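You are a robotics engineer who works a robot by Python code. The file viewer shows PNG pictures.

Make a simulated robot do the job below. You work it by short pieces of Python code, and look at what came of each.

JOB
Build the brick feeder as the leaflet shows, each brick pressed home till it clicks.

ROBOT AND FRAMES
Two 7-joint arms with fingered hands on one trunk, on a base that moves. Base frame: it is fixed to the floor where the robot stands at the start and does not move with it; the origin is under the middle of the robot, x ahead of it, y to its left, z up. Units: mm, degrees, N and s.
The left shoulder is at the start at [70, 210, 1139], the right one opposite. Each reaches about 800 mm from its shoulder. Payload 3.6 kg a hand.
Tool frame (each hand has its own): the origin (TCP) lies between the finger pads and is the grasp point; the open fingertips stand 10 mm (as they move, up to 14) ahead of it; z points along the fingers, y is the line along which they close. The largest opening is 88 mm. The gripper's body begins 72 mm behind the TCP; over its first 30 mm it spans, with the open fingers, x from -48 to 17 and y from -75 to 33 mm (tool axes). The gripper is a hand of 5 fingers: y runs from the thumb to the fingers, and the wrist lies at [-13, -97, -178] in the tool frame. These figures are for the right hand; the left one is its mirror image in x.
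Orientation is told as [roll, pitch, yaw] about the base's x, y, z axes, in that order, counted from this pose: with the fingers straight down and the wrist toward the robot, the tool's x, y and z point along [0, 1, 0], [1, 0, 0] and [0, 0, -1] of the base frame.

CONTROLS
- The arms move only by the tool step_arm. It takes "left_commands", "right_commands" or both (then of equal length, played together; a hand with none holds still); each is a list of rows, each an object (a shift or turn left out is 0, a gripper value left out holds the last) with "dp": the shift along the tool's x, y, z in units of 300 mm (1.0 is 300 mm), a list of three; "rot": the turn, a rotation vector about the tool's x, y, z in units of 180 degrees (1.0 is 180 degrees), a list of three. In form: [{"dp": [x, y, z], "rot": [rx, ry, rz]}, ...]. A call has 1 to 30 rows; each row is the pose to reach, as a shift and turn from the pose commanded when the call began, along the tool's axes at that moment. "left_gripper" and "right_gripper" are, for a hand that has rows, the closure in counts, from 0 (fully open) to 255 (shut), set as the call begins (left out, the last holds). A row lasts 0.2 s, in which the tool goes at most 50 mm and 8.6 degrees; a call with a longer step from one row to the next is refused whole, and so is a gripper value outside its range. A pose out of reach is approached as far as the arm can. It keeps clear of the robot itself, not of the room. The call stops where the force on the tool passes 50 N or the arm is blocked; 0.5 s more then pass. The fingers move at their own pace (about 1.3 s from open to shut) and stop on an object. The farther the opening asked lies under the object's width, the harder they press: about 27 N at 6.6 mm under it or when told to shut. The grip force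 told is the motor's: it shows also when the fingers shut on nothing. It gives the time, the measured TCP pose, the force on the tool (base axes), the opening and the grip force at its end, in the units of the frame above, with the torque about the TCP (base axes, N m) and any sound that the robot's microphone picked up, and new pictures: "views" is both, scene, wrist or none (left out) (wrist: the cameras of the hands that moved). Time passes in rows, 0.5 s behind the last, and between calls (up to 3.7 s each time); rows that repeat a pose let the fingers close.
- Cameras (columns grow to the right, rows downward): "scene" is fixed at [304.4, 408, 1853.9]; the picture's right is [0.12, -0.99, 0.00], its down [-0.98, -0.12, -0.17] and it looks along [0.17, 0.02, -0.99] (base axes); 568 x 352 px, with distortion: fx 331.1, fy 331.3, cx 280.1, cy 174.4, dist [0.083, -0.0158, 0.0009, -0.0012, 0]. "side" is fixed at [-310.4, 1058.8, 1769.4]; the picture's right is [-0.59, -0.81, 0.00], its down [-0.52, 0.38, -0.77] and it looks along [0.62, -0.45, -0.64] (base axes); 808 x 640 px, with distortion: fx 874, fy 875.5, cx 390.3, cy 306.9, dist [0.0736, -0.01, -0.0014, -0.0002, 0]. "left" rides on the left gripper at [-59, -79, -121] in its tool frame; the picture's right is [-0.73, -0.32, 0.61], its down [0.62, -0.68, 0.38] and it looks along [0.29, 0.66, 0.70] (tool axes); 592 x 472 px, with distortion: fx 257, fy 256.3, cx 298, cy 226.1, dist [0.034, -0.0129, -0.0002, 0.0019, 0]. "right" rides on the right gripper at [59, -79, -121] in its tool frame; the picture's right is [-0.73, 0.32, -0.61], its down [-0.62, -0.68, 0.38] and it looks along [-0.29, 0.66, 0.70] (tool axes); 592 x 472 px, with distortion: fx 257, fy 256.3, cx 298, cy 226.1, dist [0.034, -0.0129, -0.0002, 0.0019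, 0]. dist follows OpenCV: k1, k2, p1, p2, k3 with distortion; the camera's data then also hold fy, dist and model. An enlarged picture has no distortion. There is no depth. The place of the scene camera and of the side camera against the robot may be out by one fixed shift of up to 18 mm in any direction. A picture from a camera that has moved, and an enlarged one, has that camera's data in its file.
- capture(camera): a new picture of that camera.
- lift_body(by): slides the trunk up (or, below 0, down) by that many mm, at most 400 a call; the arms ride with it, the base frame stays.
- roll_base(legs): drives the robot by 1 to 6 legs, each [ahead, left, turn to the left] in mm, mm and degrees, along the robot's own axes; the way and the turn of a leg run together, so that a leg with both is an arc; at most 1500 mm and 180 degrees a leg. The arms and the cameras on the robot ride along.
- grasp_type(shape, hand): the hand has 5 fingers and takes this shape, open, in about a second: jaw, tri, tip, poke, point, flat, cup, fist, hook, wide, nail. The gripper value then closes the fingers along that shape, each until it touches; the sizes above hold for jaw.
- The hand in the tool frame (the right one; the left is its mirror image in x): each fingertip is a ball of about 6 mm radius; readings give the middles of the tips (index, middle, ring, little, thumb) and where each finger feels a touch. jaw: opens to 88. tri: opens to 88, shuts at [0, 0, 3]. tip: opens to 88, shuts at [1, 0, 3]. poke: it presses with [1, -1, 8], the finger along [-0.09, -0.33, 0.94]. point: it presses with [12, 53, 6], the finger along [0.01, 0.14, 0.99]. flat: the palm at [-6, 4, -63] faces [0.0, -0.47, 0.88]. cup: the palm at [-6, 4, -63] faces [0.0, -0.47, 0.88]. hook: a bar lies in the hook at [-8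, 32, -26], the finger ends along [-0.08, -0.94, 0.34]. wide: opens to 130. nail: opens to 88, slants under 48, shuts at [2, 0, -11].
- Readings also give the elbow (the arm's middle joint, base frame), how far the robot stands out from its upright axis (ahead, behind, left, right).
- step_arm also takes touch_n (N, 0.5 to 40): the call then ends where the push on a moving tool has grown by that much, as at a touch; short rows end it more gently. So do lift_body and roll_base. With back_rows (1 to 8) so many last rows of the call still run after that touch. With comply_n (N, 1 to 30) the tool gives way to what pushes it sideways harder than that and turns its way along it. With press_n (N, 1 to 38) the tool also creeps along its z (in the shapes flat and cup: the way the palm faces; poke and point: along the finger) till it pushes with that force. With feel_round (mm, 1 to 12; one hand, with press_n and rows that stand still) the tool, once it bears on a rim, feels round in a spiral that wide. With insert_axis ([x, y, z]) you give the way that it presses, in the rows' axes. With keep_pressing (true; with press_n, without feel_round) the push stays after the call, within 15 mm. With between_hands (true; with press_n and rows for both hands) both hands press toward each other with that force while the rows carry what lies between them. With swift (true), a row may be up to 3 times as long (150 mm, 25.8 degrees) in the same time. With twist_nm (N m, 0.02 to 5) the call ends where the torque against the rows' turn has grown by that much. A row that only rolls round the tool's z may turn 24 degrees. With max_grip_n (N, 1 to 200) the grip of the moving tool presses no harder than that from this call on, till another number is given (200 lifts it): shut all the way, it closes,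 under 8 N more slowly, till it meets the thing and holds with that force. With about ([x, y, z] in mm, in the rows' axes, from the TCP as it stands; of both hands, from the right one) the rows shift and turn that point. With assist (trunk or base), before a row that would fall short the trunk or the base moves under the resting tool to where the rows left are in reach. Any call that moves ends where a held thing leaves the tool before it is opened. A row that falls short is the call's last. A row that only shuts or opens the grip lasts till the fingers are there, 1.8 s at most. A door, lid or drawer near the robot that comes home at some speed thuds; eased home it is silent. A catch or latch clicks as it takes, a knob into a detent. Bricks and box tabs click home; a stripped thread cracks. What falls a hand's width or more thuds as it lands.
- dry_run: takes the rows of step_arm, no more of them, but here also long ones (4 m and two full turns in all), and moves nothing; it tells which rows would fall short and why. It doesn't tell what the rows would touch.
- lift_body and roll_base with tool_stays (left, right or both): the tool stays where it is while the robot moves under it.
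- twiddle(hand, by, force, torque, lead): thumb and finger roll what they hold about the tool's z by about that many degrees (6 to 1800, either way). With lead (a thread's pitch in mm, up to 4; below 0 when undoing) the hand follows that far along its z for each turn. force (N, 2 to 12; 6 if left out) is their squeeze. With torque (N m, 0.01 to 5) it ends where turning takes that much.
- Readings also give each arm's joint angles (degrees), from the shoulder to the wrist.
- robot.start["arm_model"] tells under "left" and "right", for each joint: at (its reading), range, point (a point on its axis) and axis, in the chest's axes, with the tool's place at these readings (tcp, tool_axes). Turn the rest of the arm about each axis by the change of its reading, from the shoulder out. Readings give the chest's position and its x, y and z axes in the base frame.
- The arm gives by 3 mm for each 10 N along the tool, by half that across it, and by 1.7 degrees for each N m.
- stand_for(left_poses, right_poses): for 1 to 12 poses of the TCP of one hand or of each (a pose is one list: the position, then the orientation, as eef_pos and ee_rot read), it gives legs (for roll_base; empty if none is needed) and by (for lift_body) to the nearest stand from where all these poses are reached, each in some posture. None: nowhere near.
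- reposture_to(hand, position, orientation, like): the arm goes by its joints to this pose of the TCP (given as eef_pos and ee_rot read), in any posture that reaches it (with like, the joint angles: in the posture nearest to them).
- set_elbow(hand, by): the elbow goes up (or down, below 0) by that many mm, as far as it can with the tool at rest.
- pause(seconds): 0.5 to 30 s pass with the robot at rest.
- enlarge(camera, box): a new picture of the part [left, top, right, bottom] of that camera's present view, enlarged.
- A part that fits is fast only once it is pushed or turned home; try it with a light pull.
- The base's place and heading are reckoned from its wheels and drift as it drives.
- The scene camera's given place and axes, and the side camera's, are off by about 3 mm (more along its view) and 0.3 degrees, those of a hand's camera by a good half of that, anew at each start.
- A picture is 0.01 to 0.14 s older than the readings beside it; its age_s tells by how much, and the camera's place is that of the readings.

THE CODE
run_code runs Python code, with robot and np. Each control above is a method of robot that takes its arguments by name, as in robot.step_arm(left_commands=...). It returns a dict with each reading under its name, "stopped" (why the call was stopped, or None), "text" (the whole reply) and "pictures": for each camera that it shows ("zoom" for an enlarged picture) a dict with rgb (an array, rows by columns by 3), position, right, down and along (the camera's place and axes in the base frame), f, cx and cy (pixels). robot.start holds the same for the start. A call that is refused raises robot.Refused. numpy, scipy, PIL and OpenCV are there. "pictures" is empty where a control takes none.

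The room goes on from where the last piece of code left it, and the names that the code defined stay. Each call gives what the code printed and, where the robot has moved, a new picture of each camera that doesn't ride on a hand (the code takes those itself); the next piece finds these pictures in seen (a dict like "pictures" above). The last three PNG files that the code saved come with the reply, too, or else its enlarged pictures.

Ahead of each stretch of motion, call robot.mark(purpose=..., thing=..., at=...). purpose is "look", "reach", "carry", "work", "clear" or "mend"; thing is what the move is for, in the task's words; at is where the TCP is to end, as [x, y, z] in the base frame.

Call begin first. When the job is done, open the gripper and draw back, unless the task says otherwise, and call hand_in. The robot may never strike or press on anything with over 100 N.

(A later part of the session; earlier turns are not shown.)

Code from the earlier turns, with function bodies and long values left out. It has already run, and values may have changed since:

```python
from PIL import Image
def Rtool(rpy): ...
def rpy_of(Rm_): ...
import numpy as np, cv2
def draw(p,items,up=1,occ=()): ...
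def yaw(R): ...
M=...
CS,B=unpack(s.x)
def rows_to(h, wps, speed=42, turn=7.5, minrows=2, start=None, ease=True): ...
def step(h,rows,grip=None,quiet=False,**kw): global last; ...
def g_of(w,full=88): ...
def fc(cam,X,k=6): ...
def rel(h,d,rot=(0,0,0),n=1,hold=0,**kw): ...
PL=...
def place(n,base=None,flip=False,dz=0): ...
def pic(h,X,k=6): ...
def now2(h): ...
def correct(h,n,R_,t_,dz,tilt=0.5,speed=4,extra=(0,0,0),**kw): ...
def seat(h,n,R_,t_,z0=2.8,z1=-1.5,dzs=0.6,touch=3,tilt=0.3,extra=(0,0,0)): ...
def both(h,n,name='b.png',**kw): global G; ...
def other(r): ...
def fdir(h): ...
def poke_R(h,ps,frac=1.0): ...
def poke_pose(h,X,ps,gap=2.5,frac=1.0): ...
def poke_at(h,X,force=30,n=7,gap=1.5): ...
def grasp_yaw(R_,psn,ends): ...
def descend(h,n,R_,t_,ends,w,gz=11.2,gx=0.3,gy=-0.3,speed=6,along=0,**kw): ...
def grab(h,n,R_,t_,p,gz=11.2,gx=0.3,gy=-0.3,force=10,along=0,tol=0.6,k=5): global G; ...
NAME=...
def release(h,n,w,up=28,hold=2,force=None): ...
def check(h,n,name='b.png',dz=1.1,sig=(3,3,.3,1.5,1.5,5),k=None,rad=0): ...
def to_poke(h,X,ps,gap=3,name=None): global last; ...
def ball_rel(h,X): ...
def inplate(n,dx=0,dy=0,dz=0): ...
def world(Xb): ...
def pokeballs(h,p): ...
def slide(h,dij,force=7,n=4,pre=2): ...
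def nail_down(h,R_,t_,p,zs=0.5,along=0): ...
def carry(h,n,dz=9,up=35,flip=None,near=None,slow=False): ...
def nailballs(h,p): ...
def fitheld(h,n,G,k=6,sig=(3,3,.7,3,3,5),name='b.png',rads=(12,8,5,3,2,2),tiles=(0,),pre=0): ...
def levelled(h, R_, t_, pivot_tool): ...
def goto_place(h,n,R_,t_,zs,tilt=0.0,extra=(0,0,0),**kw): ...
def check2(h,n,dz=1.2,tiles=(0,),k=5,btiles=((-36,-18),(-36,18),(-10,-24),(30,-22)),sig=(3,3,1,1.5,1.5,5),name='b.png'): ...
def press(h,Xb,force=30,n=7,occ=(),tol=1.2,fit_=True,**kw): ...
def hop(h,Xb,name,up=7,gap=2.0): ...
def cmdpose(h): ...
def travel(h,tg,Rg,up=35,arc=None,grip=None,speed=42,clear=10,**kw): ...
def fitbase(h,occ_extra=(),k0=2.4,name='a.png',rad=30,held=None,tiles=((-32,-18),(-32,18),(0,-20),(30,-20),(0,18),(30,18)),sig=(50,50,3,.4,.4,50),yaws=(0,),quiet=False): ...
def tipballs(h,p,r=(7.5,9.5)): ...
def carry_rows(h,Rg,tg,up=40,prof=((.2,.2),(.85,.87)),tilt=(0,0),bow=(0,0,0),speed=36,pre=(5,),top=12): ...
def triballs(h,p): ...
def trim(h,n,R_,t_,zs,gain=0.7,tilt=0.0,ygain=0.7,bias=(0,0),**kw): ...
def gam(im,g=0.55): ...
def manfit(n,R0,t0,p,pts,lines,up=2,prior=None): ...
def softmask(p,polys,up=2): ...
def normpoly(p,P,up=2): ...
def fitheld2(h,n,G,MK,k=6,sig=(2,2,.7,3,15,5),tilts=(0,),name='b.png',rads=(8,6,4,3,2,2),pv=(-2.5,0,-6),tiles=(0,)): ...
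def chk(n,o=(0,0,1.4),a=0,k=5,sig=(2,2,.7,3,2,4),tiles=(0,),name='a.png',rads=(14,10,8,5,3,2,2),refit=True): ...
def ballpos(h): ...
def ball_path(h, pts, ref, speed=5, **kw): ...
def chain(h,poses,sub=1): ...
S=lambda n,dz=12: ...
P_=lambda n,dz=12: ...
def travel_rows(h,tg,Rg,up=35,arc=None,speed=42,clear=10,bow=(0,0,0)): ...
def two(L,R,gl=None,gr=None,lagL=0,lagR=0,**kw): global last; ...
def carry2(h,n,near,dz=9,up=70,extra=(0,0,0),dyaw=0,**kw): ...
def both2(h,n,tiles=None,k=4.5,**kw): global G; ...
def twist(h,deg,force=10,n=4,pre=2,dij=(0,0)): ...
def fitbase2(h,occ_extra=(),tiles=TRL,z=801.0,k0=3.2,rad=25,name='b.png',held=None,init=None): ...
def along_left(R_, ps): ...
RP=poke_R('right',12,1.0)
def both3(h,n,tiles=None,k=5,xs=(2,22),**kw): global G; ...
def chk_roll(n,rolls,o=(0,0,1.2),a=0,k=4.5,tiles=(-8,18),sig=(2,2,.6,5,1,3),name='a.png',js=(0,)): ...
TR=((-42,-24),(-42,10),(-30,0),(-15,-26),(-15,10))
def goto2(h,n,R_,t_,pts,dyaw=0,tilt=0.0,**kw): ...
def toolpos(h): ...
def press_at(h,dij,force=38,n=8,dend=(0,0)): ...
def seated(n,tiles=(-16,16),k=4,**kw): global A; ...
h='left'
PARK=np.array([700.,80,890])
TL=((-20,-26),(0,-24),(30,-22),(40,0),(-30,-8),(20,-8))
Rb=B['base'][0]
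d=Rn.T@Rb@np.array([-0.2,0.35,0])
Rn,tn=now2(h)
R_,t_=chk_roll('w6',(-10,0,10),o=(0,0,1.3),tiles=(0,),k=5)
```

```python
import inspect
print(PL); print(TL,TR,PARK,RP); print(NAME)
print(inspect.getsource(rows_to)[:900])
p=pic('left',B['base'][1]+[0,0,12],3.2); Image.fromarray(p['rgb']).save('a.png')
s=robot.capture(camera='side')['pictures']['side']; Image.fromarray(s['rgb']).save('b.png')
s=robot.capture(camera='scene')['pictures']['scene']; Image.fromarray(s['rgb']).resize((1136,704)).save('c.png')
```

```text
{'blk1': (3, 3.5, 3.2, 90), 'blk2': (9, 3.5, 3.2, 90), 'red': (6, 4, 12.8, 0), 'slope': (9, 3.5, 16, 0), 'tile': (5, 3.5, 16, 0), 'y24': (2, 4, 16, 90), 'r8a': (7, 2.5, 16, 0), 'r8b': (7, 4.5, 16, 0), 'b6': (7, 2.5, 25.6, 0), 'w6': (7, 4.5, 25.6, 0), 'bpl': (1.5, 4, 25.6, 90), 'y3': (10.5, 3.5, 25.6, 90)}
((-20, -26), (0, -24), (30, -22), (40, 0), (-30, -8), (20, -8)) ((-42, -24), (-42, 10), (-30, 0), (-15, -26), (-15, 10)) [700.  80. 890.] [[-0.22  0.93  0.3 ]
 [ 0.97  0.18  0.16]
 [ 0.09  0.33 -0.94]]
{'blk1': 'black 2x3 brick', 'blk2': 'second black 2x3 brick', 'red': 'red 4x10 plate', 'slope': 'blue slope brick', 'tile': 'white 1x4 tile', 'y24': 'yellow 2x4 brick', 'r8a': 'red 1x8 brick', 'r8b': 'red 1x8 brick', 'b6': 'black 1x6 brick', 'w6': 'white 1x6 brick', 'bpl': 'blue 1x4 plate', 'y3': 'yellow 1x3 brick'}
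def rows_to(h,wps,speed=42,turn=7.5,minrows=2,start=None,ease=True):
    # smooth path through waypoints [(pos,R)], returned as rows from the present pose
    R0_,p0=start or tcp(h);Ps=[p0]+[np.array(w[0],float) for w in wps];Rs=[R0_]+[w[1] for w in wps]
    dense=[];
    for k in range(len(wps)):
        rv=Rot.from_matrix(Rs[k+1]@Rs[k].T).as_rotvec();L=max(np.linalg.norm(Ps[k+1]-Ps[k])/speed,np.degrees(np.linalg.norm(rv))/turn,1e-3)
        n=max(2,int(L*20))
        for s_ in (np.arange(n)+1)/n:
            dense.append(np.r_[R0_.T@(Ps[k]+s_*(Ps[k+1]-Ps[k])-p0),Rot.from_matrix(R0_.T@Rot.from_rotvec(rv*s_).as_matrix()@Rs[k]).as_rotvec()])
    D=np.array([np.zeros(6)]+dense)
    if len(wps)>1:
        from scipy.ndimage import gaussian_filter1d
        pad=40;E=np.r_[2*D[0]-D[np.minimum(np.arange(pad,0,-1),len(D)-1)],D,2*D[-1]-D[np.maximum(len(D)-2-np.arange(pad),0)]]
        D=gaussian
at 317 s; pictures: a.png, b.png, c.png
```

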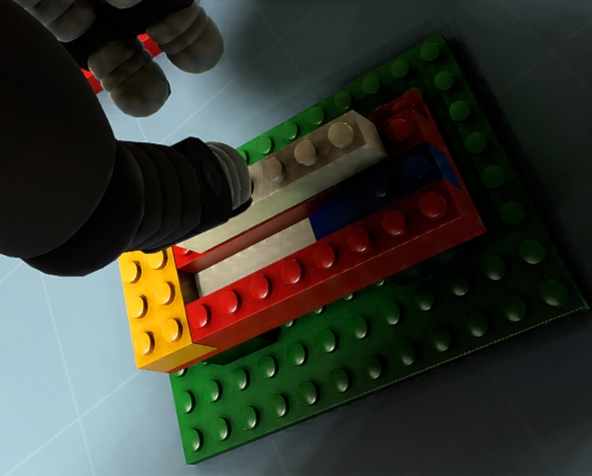

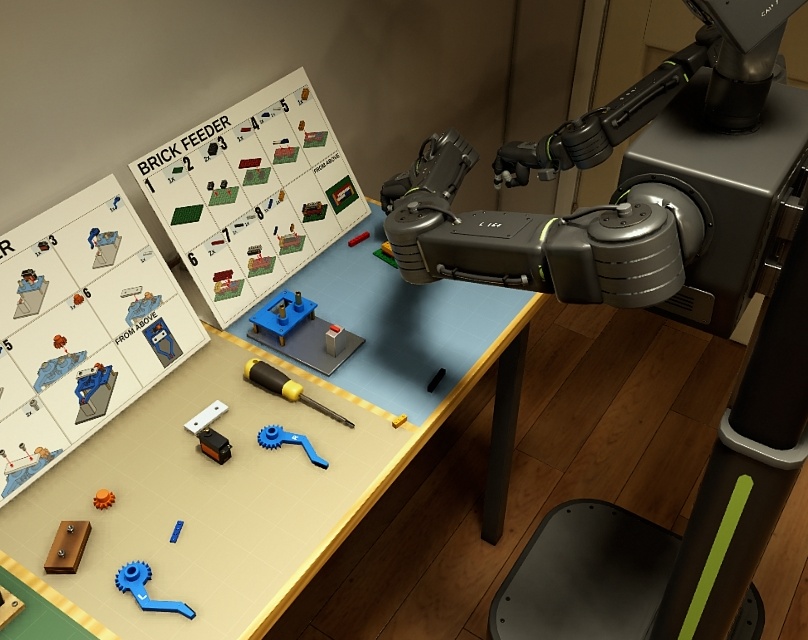

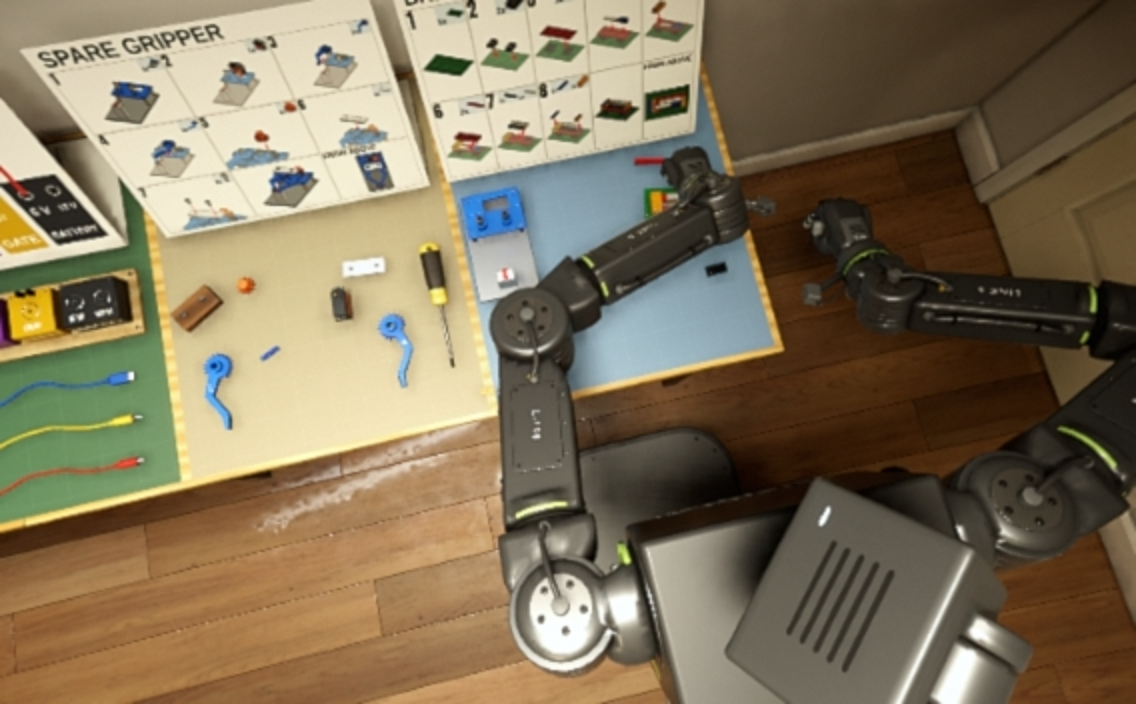

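```python
print(B['b6'][1],yaw(B['b6'][0]),B['y3'][1],yaw(B['y3'][0]),B['bpl'][1],yaw(B['bpl'][0]))
ims=[]
for n_ in ('b6','y3','bpl'):
    p=fc('side',B[n_][1],6); ims.append(cv2.resize(draw(p,[(M[n_],)+tuple(B[n_])],1),(606,480)))
Image.fromarray(gam(np.hstack(ims),.7)).save('a.png')
n='w6';ref=place(n,(np.eye(3),np.zeros(3)))[1];print(ref)
tgR,RgR=poke_pose('right',world(ref+[0,-3,12.6]),9,gap=6);print(tgR,rpy_of(RgR))
L=travel_rows('left',P_('b6',55),Rtool([0,0,-64.5]),up=15,clear=5)
R=rows_to('right',[(tgR+[-8,-40,30],RgR),(tgR,RgR)],speed=30)
print(len(L),len(R))
print(robot.dry_run(left_commands=L)['text'][:300]);print(robot.dry_run(right_commands=R)['text'][:300])
```

```text
[429.07 439.03 799.12] -64.4756447737839 [393.88 535.49 799.12] -81.15847000436075 [412.05 882.43 799.12] -44.12419477545943
[ 8.   4.  25.6]
[735.56 263.13 853.17] [  5.47 -19.26   8.07]
14 9
every row is in reach
left fingertips at the last pose, as now bent (base frame): [[431.0, 426.0, 847.0], [445.0, 432.0, 848.0], [449.0, 454.0, 898.0], [456.0, 460.0, 904.0], [426.0, 452.0, 848.0]]
right hand would fall short: row 7, 8, 9 (row 7: the arm would meet the other arm; short by 4.0 mm and 0.0 degrees; the last pose is in reach with the trunk moved by 50.0 mm; with assist the robot looks for a place from which the rows are in reach)
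right fingertips at the last pose, as now bent (bas
at 317 s; pictures: scene, side, a.png
```

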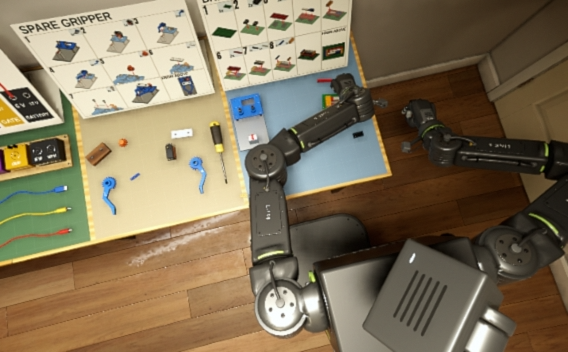

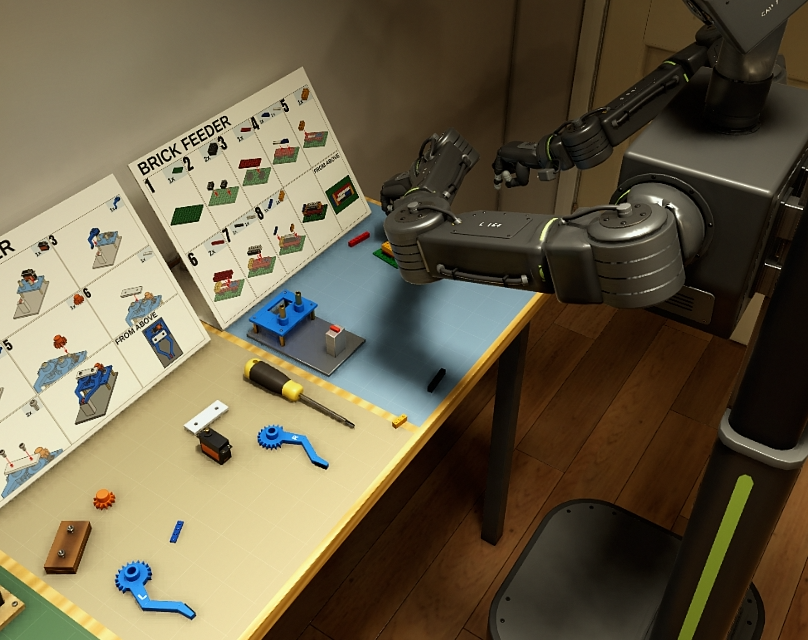

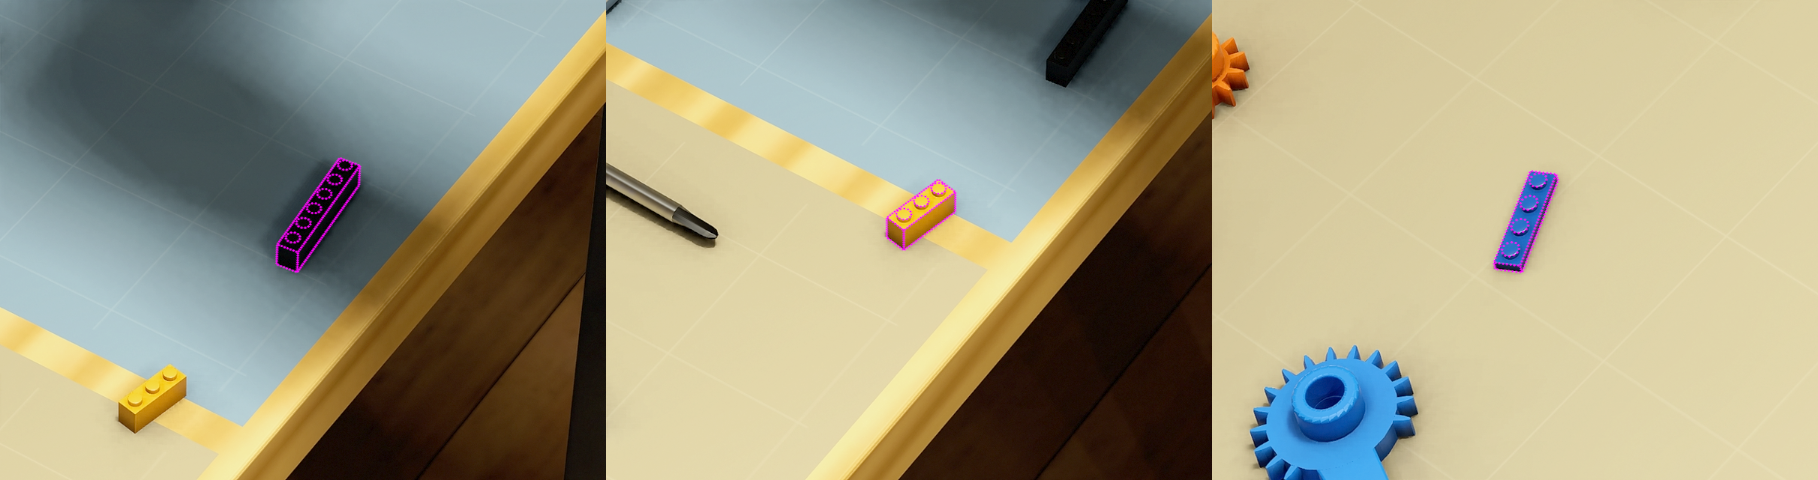

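```python
robot.mark(purpose='reach',thing=NAME['b6'],at=P_('b6',11).tolist())
last=robot.grasp_type(shape='tip',hand='left')
L=travel_rows('left',P_('b6',55),Rtool([0,0,-64.5]),up=15,clear=5)
R=rows_to('right',[(tgR+[-8,-40,30],RgR),(tgR,RgR)],speed=30)
two(L,R,gl=g_of(60),lagR=4)
h='right'
fitbase2(h,occ_extra=[(M[n],)+place(n,dz=1.3)],tiles=TR)
print('ball',ballpos(h)-ref)
R_,t_=chk(n,(0,0,1.2),k=4.5,tiles=(-12,),sig=(1,1,.1,2,1,2),refit=False,rads=(6,4,3,2,2))
```

```text
14 rows
t 321.9 stop None pos [433.0, 438.5, 852.8] rot [0.1, -0.4, -64.3] F [-0.4, 0.3, -0.4] M [0.0, -0.03, 0.0] gap 60.8 grip 0.1
  tips [[-0.1, 36.1, 3.2], [8.3, -3.7, -39.8], [21.0, -6.4, -46.3], [30.6, -6.2, -53.0], [0.0, -37.4, 3.1]] q [80.4, 69.1, -111.9, 127.1, 90.5, -35.0, -37.2]
   left joints allow a turn about the tool's z of [200.0, -60.0]
   right joints allow a turn about the tool's z of [10.0, -360.0]
t 321.9 stop None pos [738.6, 262.1, 855.7] rot [5.5, -19.1, 8.1] F [0.2, 0.8, -0.3] M [0.01, -0.02, 0.01] gap 0.1 grip 0.0
  tips [[2.1, -0.3, 3.1], [-7.5, -3.1, -40.1], [-20.6, -5.7, -45.8], [-30.6, -7.7, -52.6], [4.9, -2.2, -33.6]] q [71.0, 35.7, -102.6, 106.4, 8.6, -75.0, 107.6]
   left joints allow a turn about the tool's z of [200.0, -60.0]
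   right joints allow a turn about the tool's z of [10.0, -360.0]
base [737.47 274.44 800.18] 9.28 tilt [-0.13  0.42] {'n': 4666, 'inl': 0.79, 'sd': array([0.05, 0.02, 0.06, 0.04, 0.05, 0.03])}
ball [ 1.37 -4.36 26.79]
{'x': array([ 0.09,  0.18, -0.  ,  0.81,  0.32, -0.24]), 'n': 138, 'inl': 0.92, 'sd': array([0.11, 0.16, 0.1 , 0.63, 0.56, 0.62])}
w6 off place (i,j,z) mm [0.09 0.18 1.2 ] turn [ 0.81  0.32 -0.24]
at 322 s; pictures: scene, side, b.png, a.png
```

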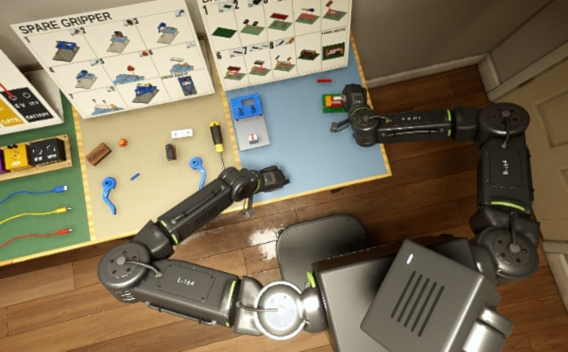

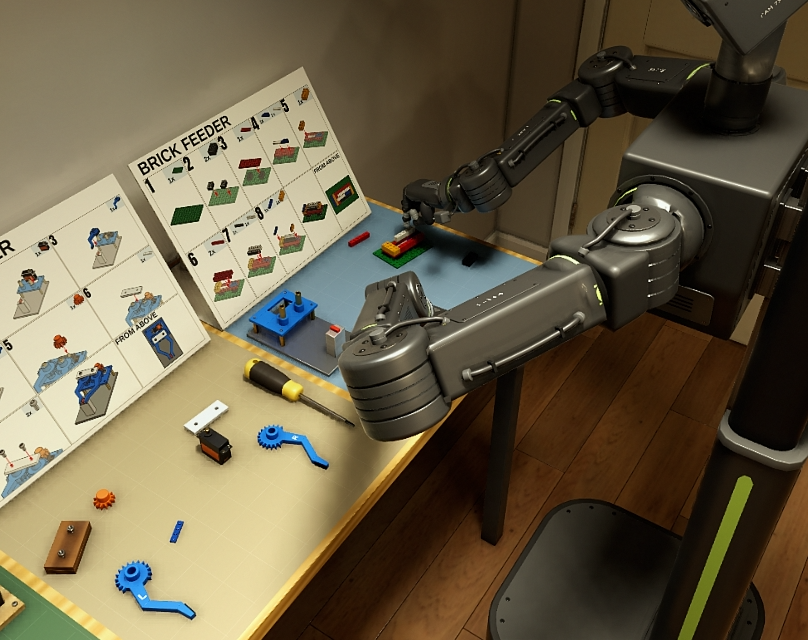

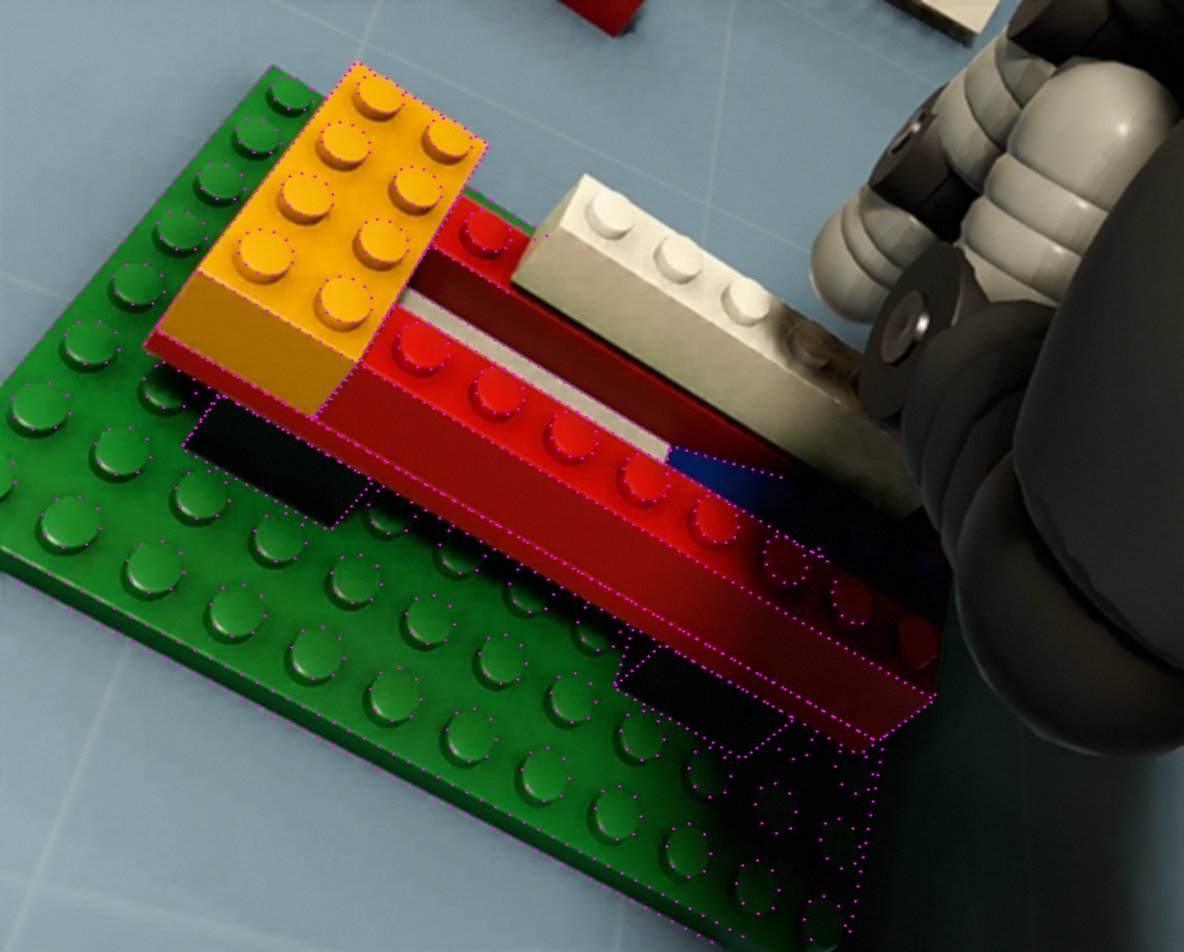

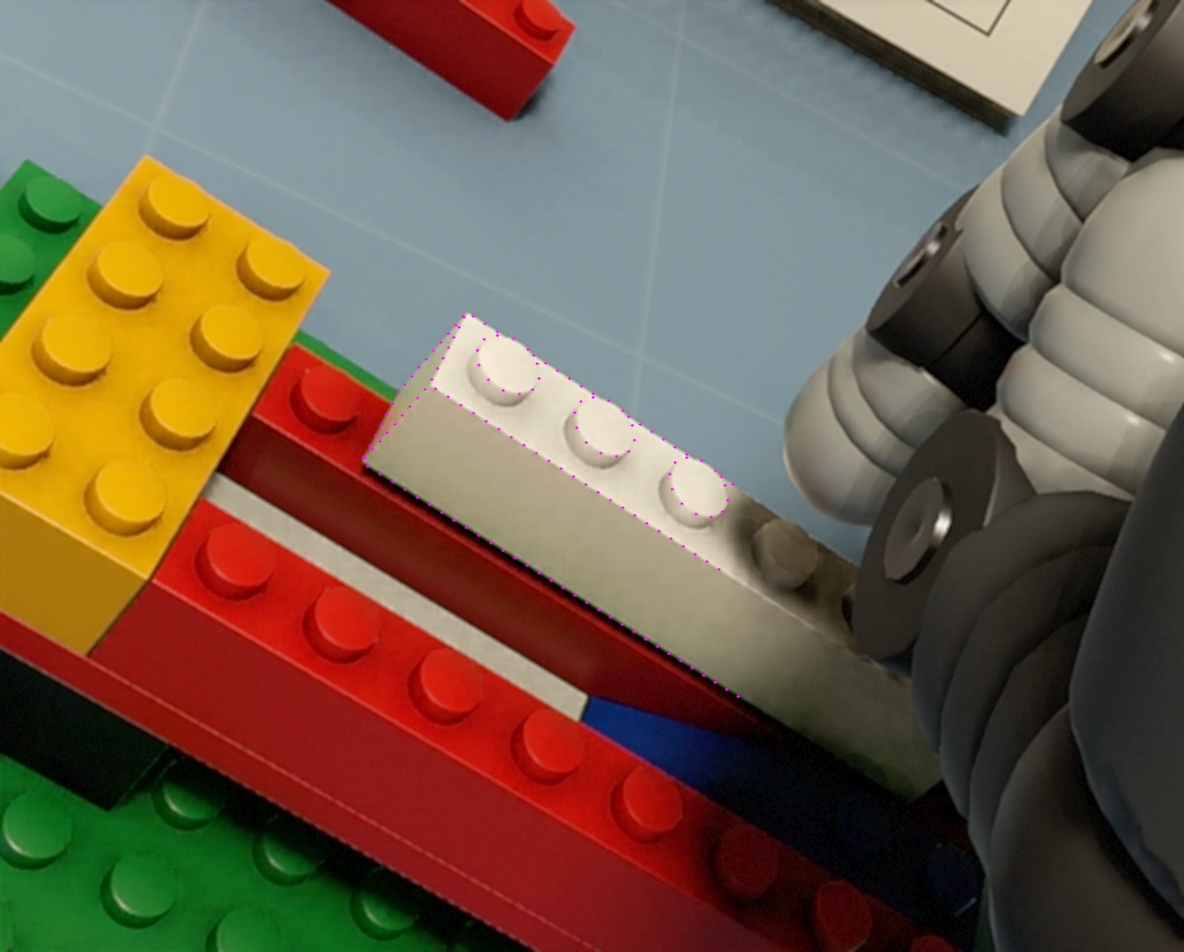

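```python
robot.mark(purpose='work',thing=NAME['w6'],at=(now2('right')[1]+[0,0,-11]).tolist())
ball_path(h,[(0,-2.8,22),(0,-2.8,19.2)],ref,speed=5)
fitbase2(h,occ_extra=[(M[n],)+place(n,dz=1.3)],tiles=TR,name=None)
print('ball',ballpos(h)-ref)
p=pic(h,world(ref+[0,0,12]),6);Image.fromarray(gam(cv2.resize(p['rgb'],None,fx=2,fy=2),.6)).save('a.png')
p=fc('side',world(ref+[0,0,12]),12);Image.fromarray(gam(p['rgb'],.6)).save('b.png')
```

```text
t 323.0 stop None pos [738.4, 264.6, 849.7] rot [5.5, -19.1, 8.1] F [0.7, -0.5, -0.9] M [0.02, 0.03, 0.0] gap 0.1 grip 0.1
  tips [[2.1, -0.3, 3.1], [-7.5, -3.1, -40.1], [-20.6, -5.7, -45.8], [-30.6, -7.7, -52.6], [4.9, -2.2, -33.6]] q [70.3, 34.9, -102.6, 105.1, 8.0, -74.5, 107.8]
   right joints allow a turn about the tool's z of [10.0, -360.0]
base [736.13 273.56 800.11] 9.3 tilt [-0.1   0.47] {'n': 4598, 'inl': 0.79, 'sd': array([0.05, 0.02, 0.06, 0.04, 0.05, 0.03])}
ball [-0.84 -3.11 20.84]
at 323 s; pictures: scene, side, a.png, b.png
```

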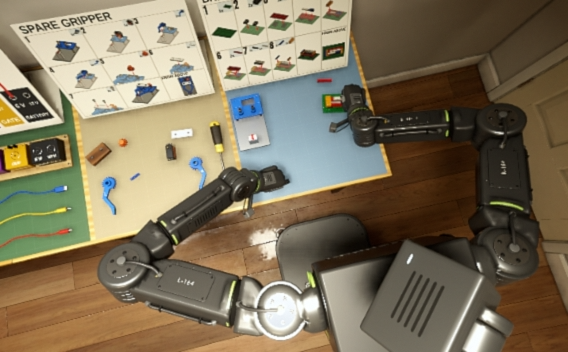

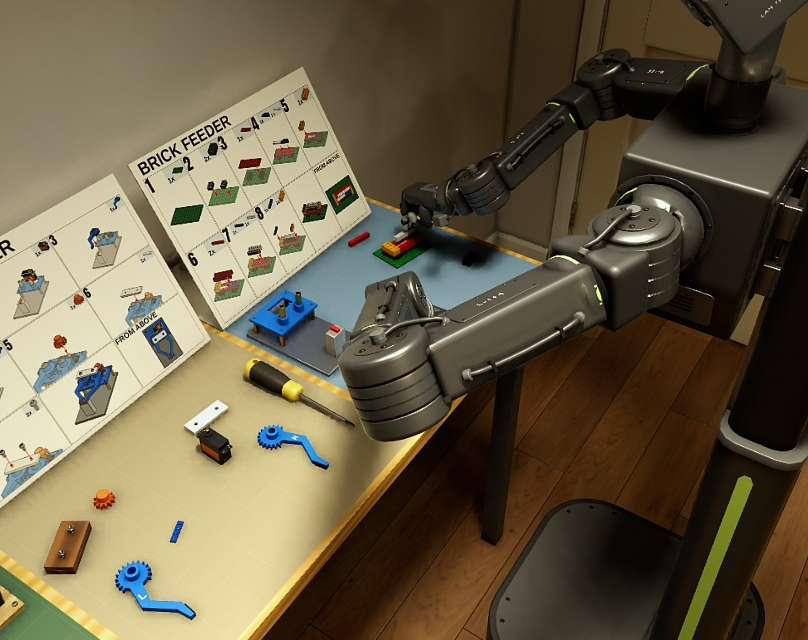

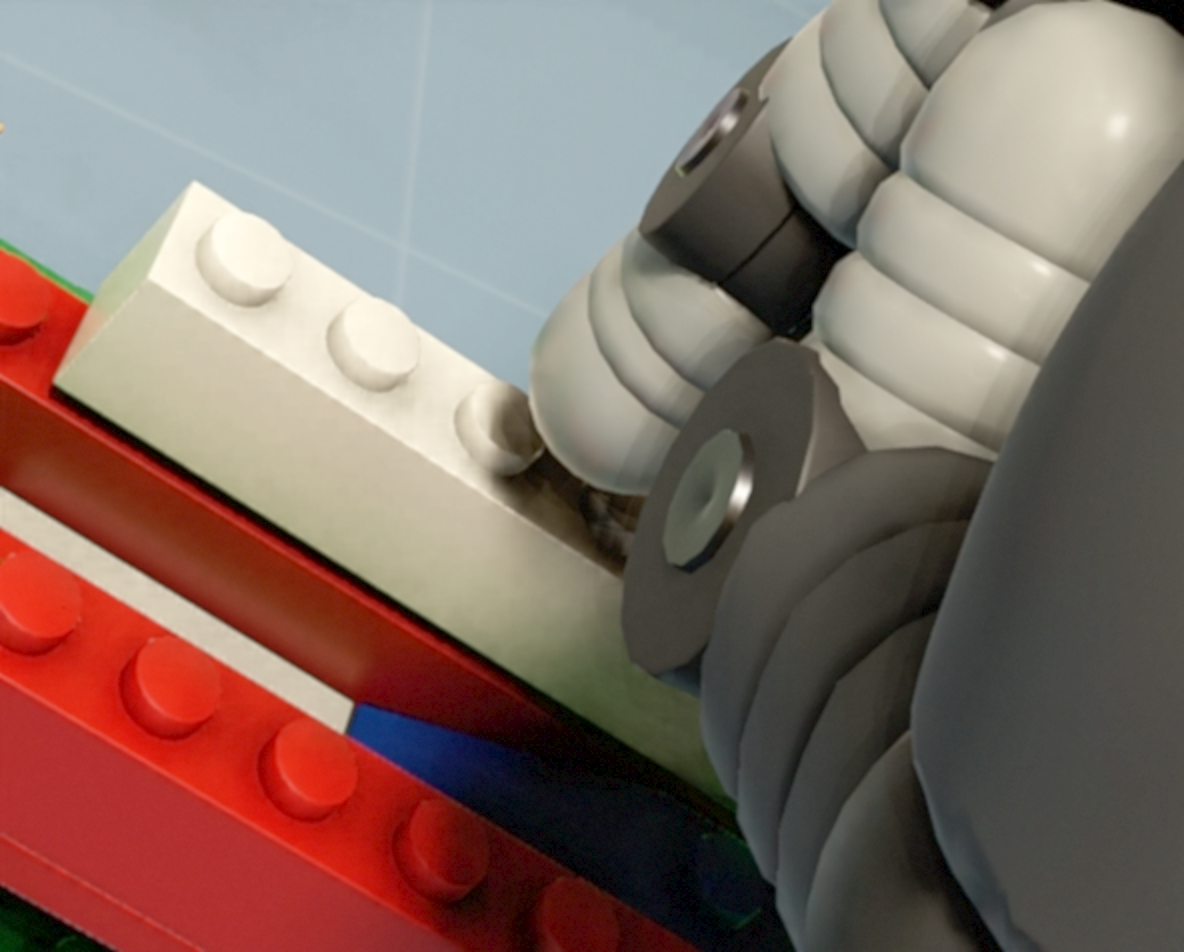

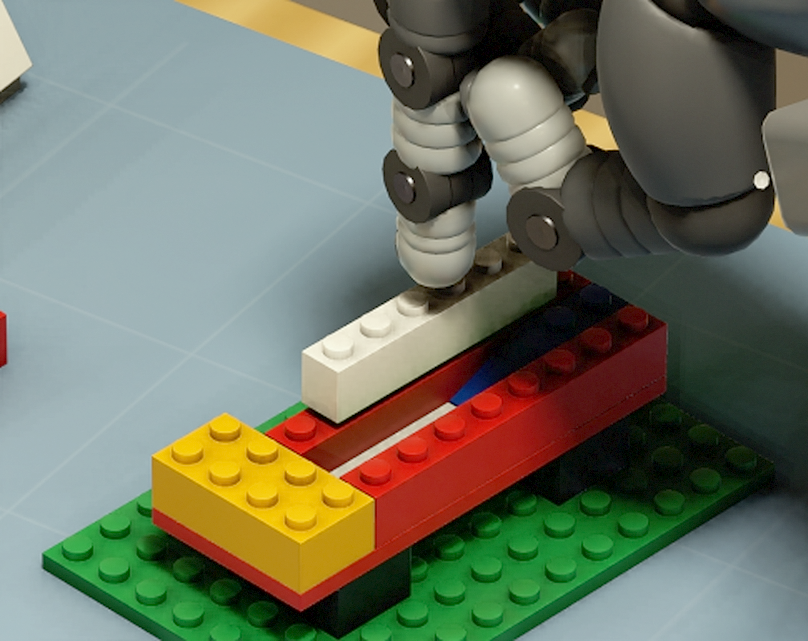

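```python
r=press_at(h,(0,0),force=32,n=6)
fitbase2(h,occ_extra=[(M[n],)+place(n,dz=.5)],tiles=TR,name=None)
print('ball',ballpos(h)-ref)
R_,t_=chk(n,(0,0,.5),k=4.5,tiles=(-12,),sig=(.3,.3,1,2,1,2),refit=False,rads=(6,4,3,2,2))
p=fc('side',world(ref+[0,0,12]),12);Image.fromarray(gam(p['rgb'],.6)).save('b.png')
```

```text
t 324.4 stop None pos [736.9, 265.1, 842.0] rot [5.7, -20.5, 8.0] F [0.5, -1.3, 30.1] M [-0.03, -0.23, 0.01] gap 0.1 grip 0.1
  tips [[1.1, 2.3, 3.4], [-7.5, -3.1, -40.1], [-20.6, -5.7, -45.8], [-30.6, -7.7, -52.6], [4.9, -2.2, -33.6]] q [68.6, 34.3, -102.5, 103.3, 5.3, -73.9, 108.8]
   left_mean force [0.25, 0.18, 0.05]
   right_mean force [-0.35, -0.93, 16.18]
   right_touch [[-2.0, 5.3, 8.0], None, None, None, None]
   right joints allow a turn about the tool's z of [10.0, -360.0]
[]
base [736.9  274.51 800.75] 9.22 tilt [-0.07  0.5 ] {'n': 4366, 'inl': 0.77, 'sd': array([0.06, 0.02, 0.06, 0.04, 0.05, 0.03])}
ball [-0.27 -1.28 14.44]
{'x': array([-0.06,  0.03,  0.17, -0.59, -0.22, -0.45]), 'n': 69, 'inl': 0.7, 'sd': array([0.13, 0.28, 0.36, 1.71, 0.65, 0.81])}
w6 off place (i,j,z) mm [-0.06  0.03  0.67] turn [-0.59 -0.22 -0.45]
at 324 s; pictures: scene, side, a.png, b.png
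```

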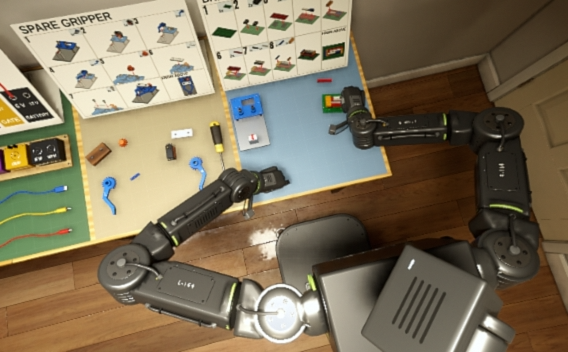

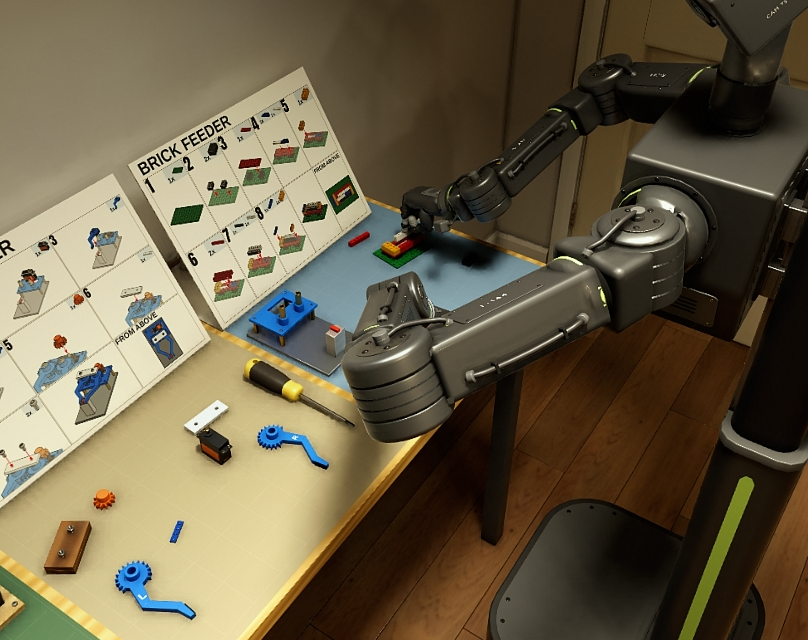

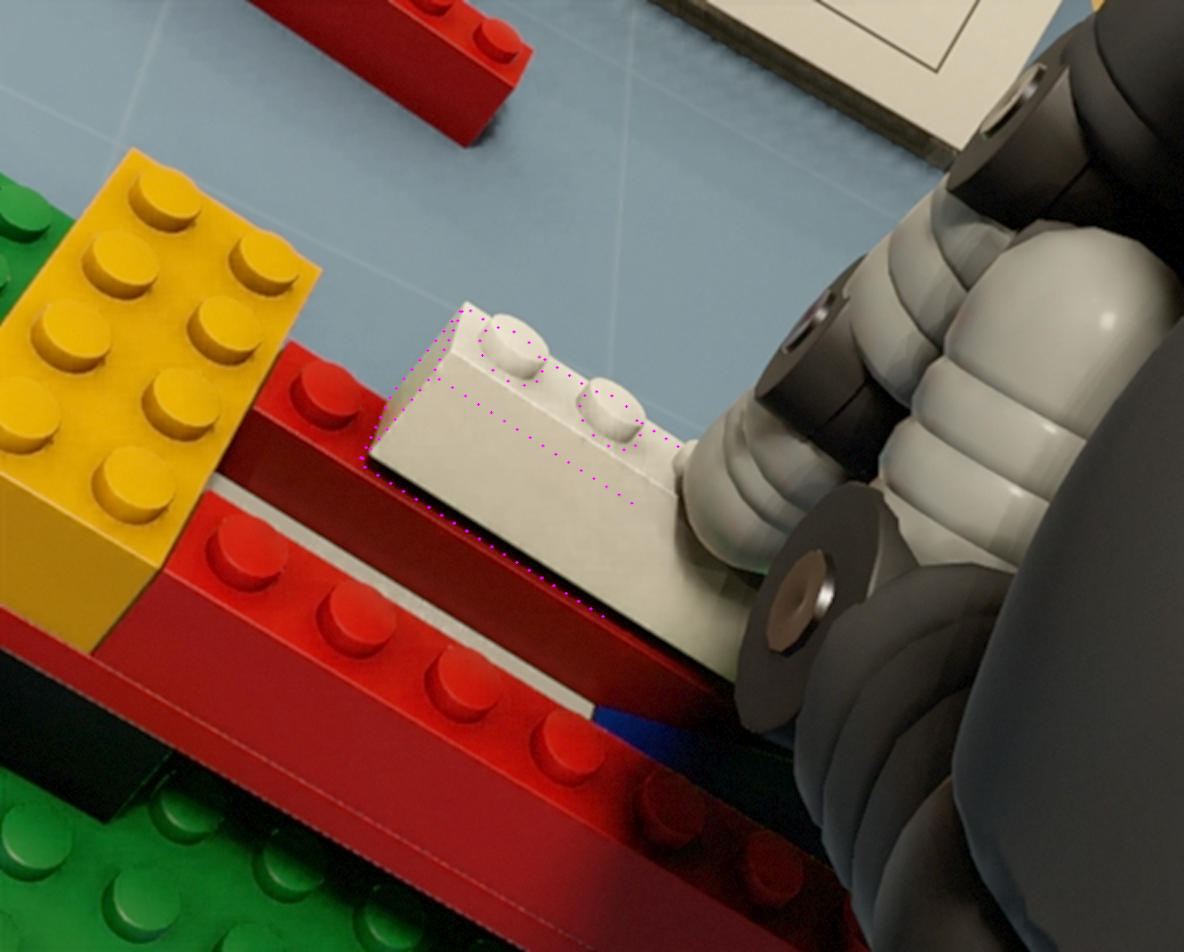

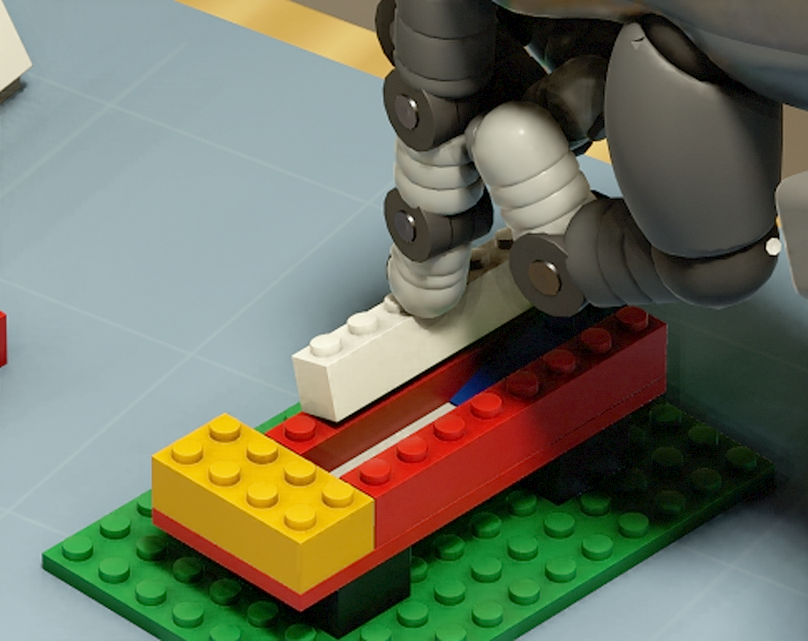

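```python
R_,t_=chk_roll(n,(-8,-14,-20),o=(0,0,1.2),tiles=(-12,),k=4.5,sig=(.5,1,.6,5,1,2))
print('tool',toolpos(h)-ref if 'toolpos' in globals() else None)
Rn,tn=now2(h);Rb,tb=B['base'];print('touch',Rb.T@(tn+Rn@np.array(last['right_touch'][0])-tb)-ref)
```

```text
-8 0 1.0 100 w6 off place (i,j,z) mm [ 0.01 -0.07  0.92] turn [-12.25   0.03  -0.06]
-14 0 1.0 100 w6 off place (i,j,z) mm [ 0.01 -0.1   0.91] turn [-12.58   0.02  -0.08]
-20 0 1.0 100 w6 off place (i,j,z) mm [ 0.01 -0.13  0.93] turn [-12.71   0.    -0.06]
tool [49.1  27.38  0.7 ]
touch [ 2.44  3.18 10.9 ]
at 324 s; pictures: a.png
```

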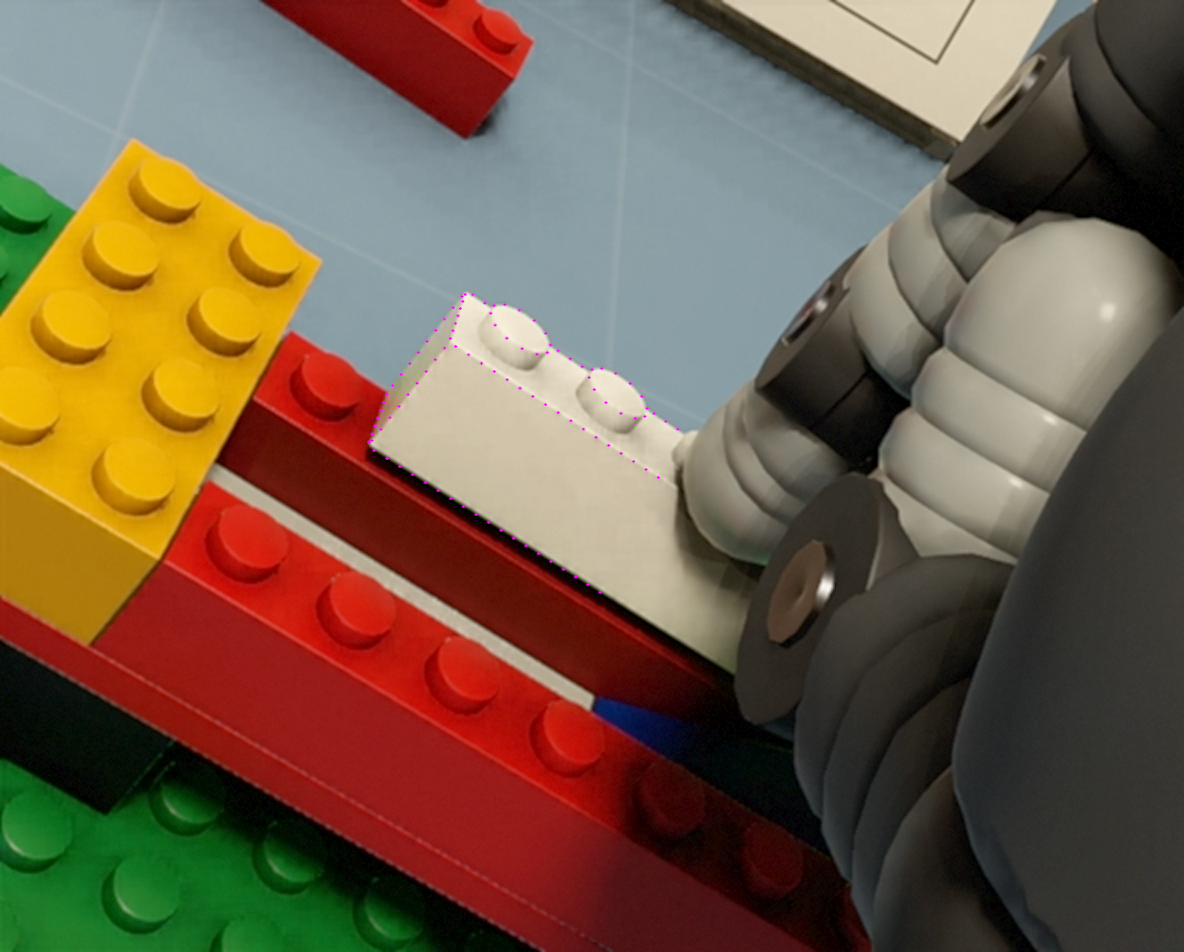

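```python
Rn,tn=now2(h);d=Rn.T@B['base'][0]@np.array([0,-2.6,0.])
r=step(h,[dict(dp=(d*f/300).tolist()) for f in (.35,.7,1,1,1)],press_n=32);other(r)
fitbase2(h,occ_extra=[(M[n],)+place(n,dz=.5)],tiles=TR,name=None)
print('ball',ballpos(h)-ref)
R_,t_=chk_roll(n,(0,-8),o=(0,0,.6),tiles=(-12,),k=4.5,sig=(.5,1,.8,5,1,2))
p=fc('side',world(ref+[0,0,12]),12);Image.fromarray(gam(p['rgb'],.6)).save('b.png')
```

```text
t 326.0 stop None pos [736.4, 264.6, 841.2] rot [5.7, -20.7, 7.8] F [1.5, -2.0, 33.2] M [-0.01, -0.25, -0.05] gap 0.1 grip 0.1
  tips [[1.9, 2.3, 3.0], [-7.5, -3.1, -40.1], [-20.6, -5.7, -45.8], [-30.6, -7.7, -52.6], [4.9, -2.2, -33.6]] q [68.4, 34.4, -102.4, 103.6, 5.0, -74.2, 108.8]
   left_mean force [-0.17, -0.2, -0.12]
   right_mean force [2.33, -1.58, 30.96]
   right_touch [[-0.8, 5.5, 8.0], None, None, None, None]
   right joints allow a turn about the tool's z of [10.0, -360.0]
[]
base [737.75 274.06 800.39] 9.21 tilt [-0.07  0.38] {'n': 4346, 'inl': 0.78, 'sd': array([0.06, 0.02, 0.06, 0.04, 0.05, 0.03])}
ball [-0.79 -2.23 14.72]
0 0 0.92 101 w6 off place (i,j,z) mm [-0.   -0.18  0.17] turn [ 0.24 -0.03 -0.28]
-8 0 0.87 76 w6 off place (i,j,z) mm [-0.01 -0.83  0.19] turn [-9.09  0.02 -0.26]
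at 326 s; pictures: scene, side, a.png, b.png
```

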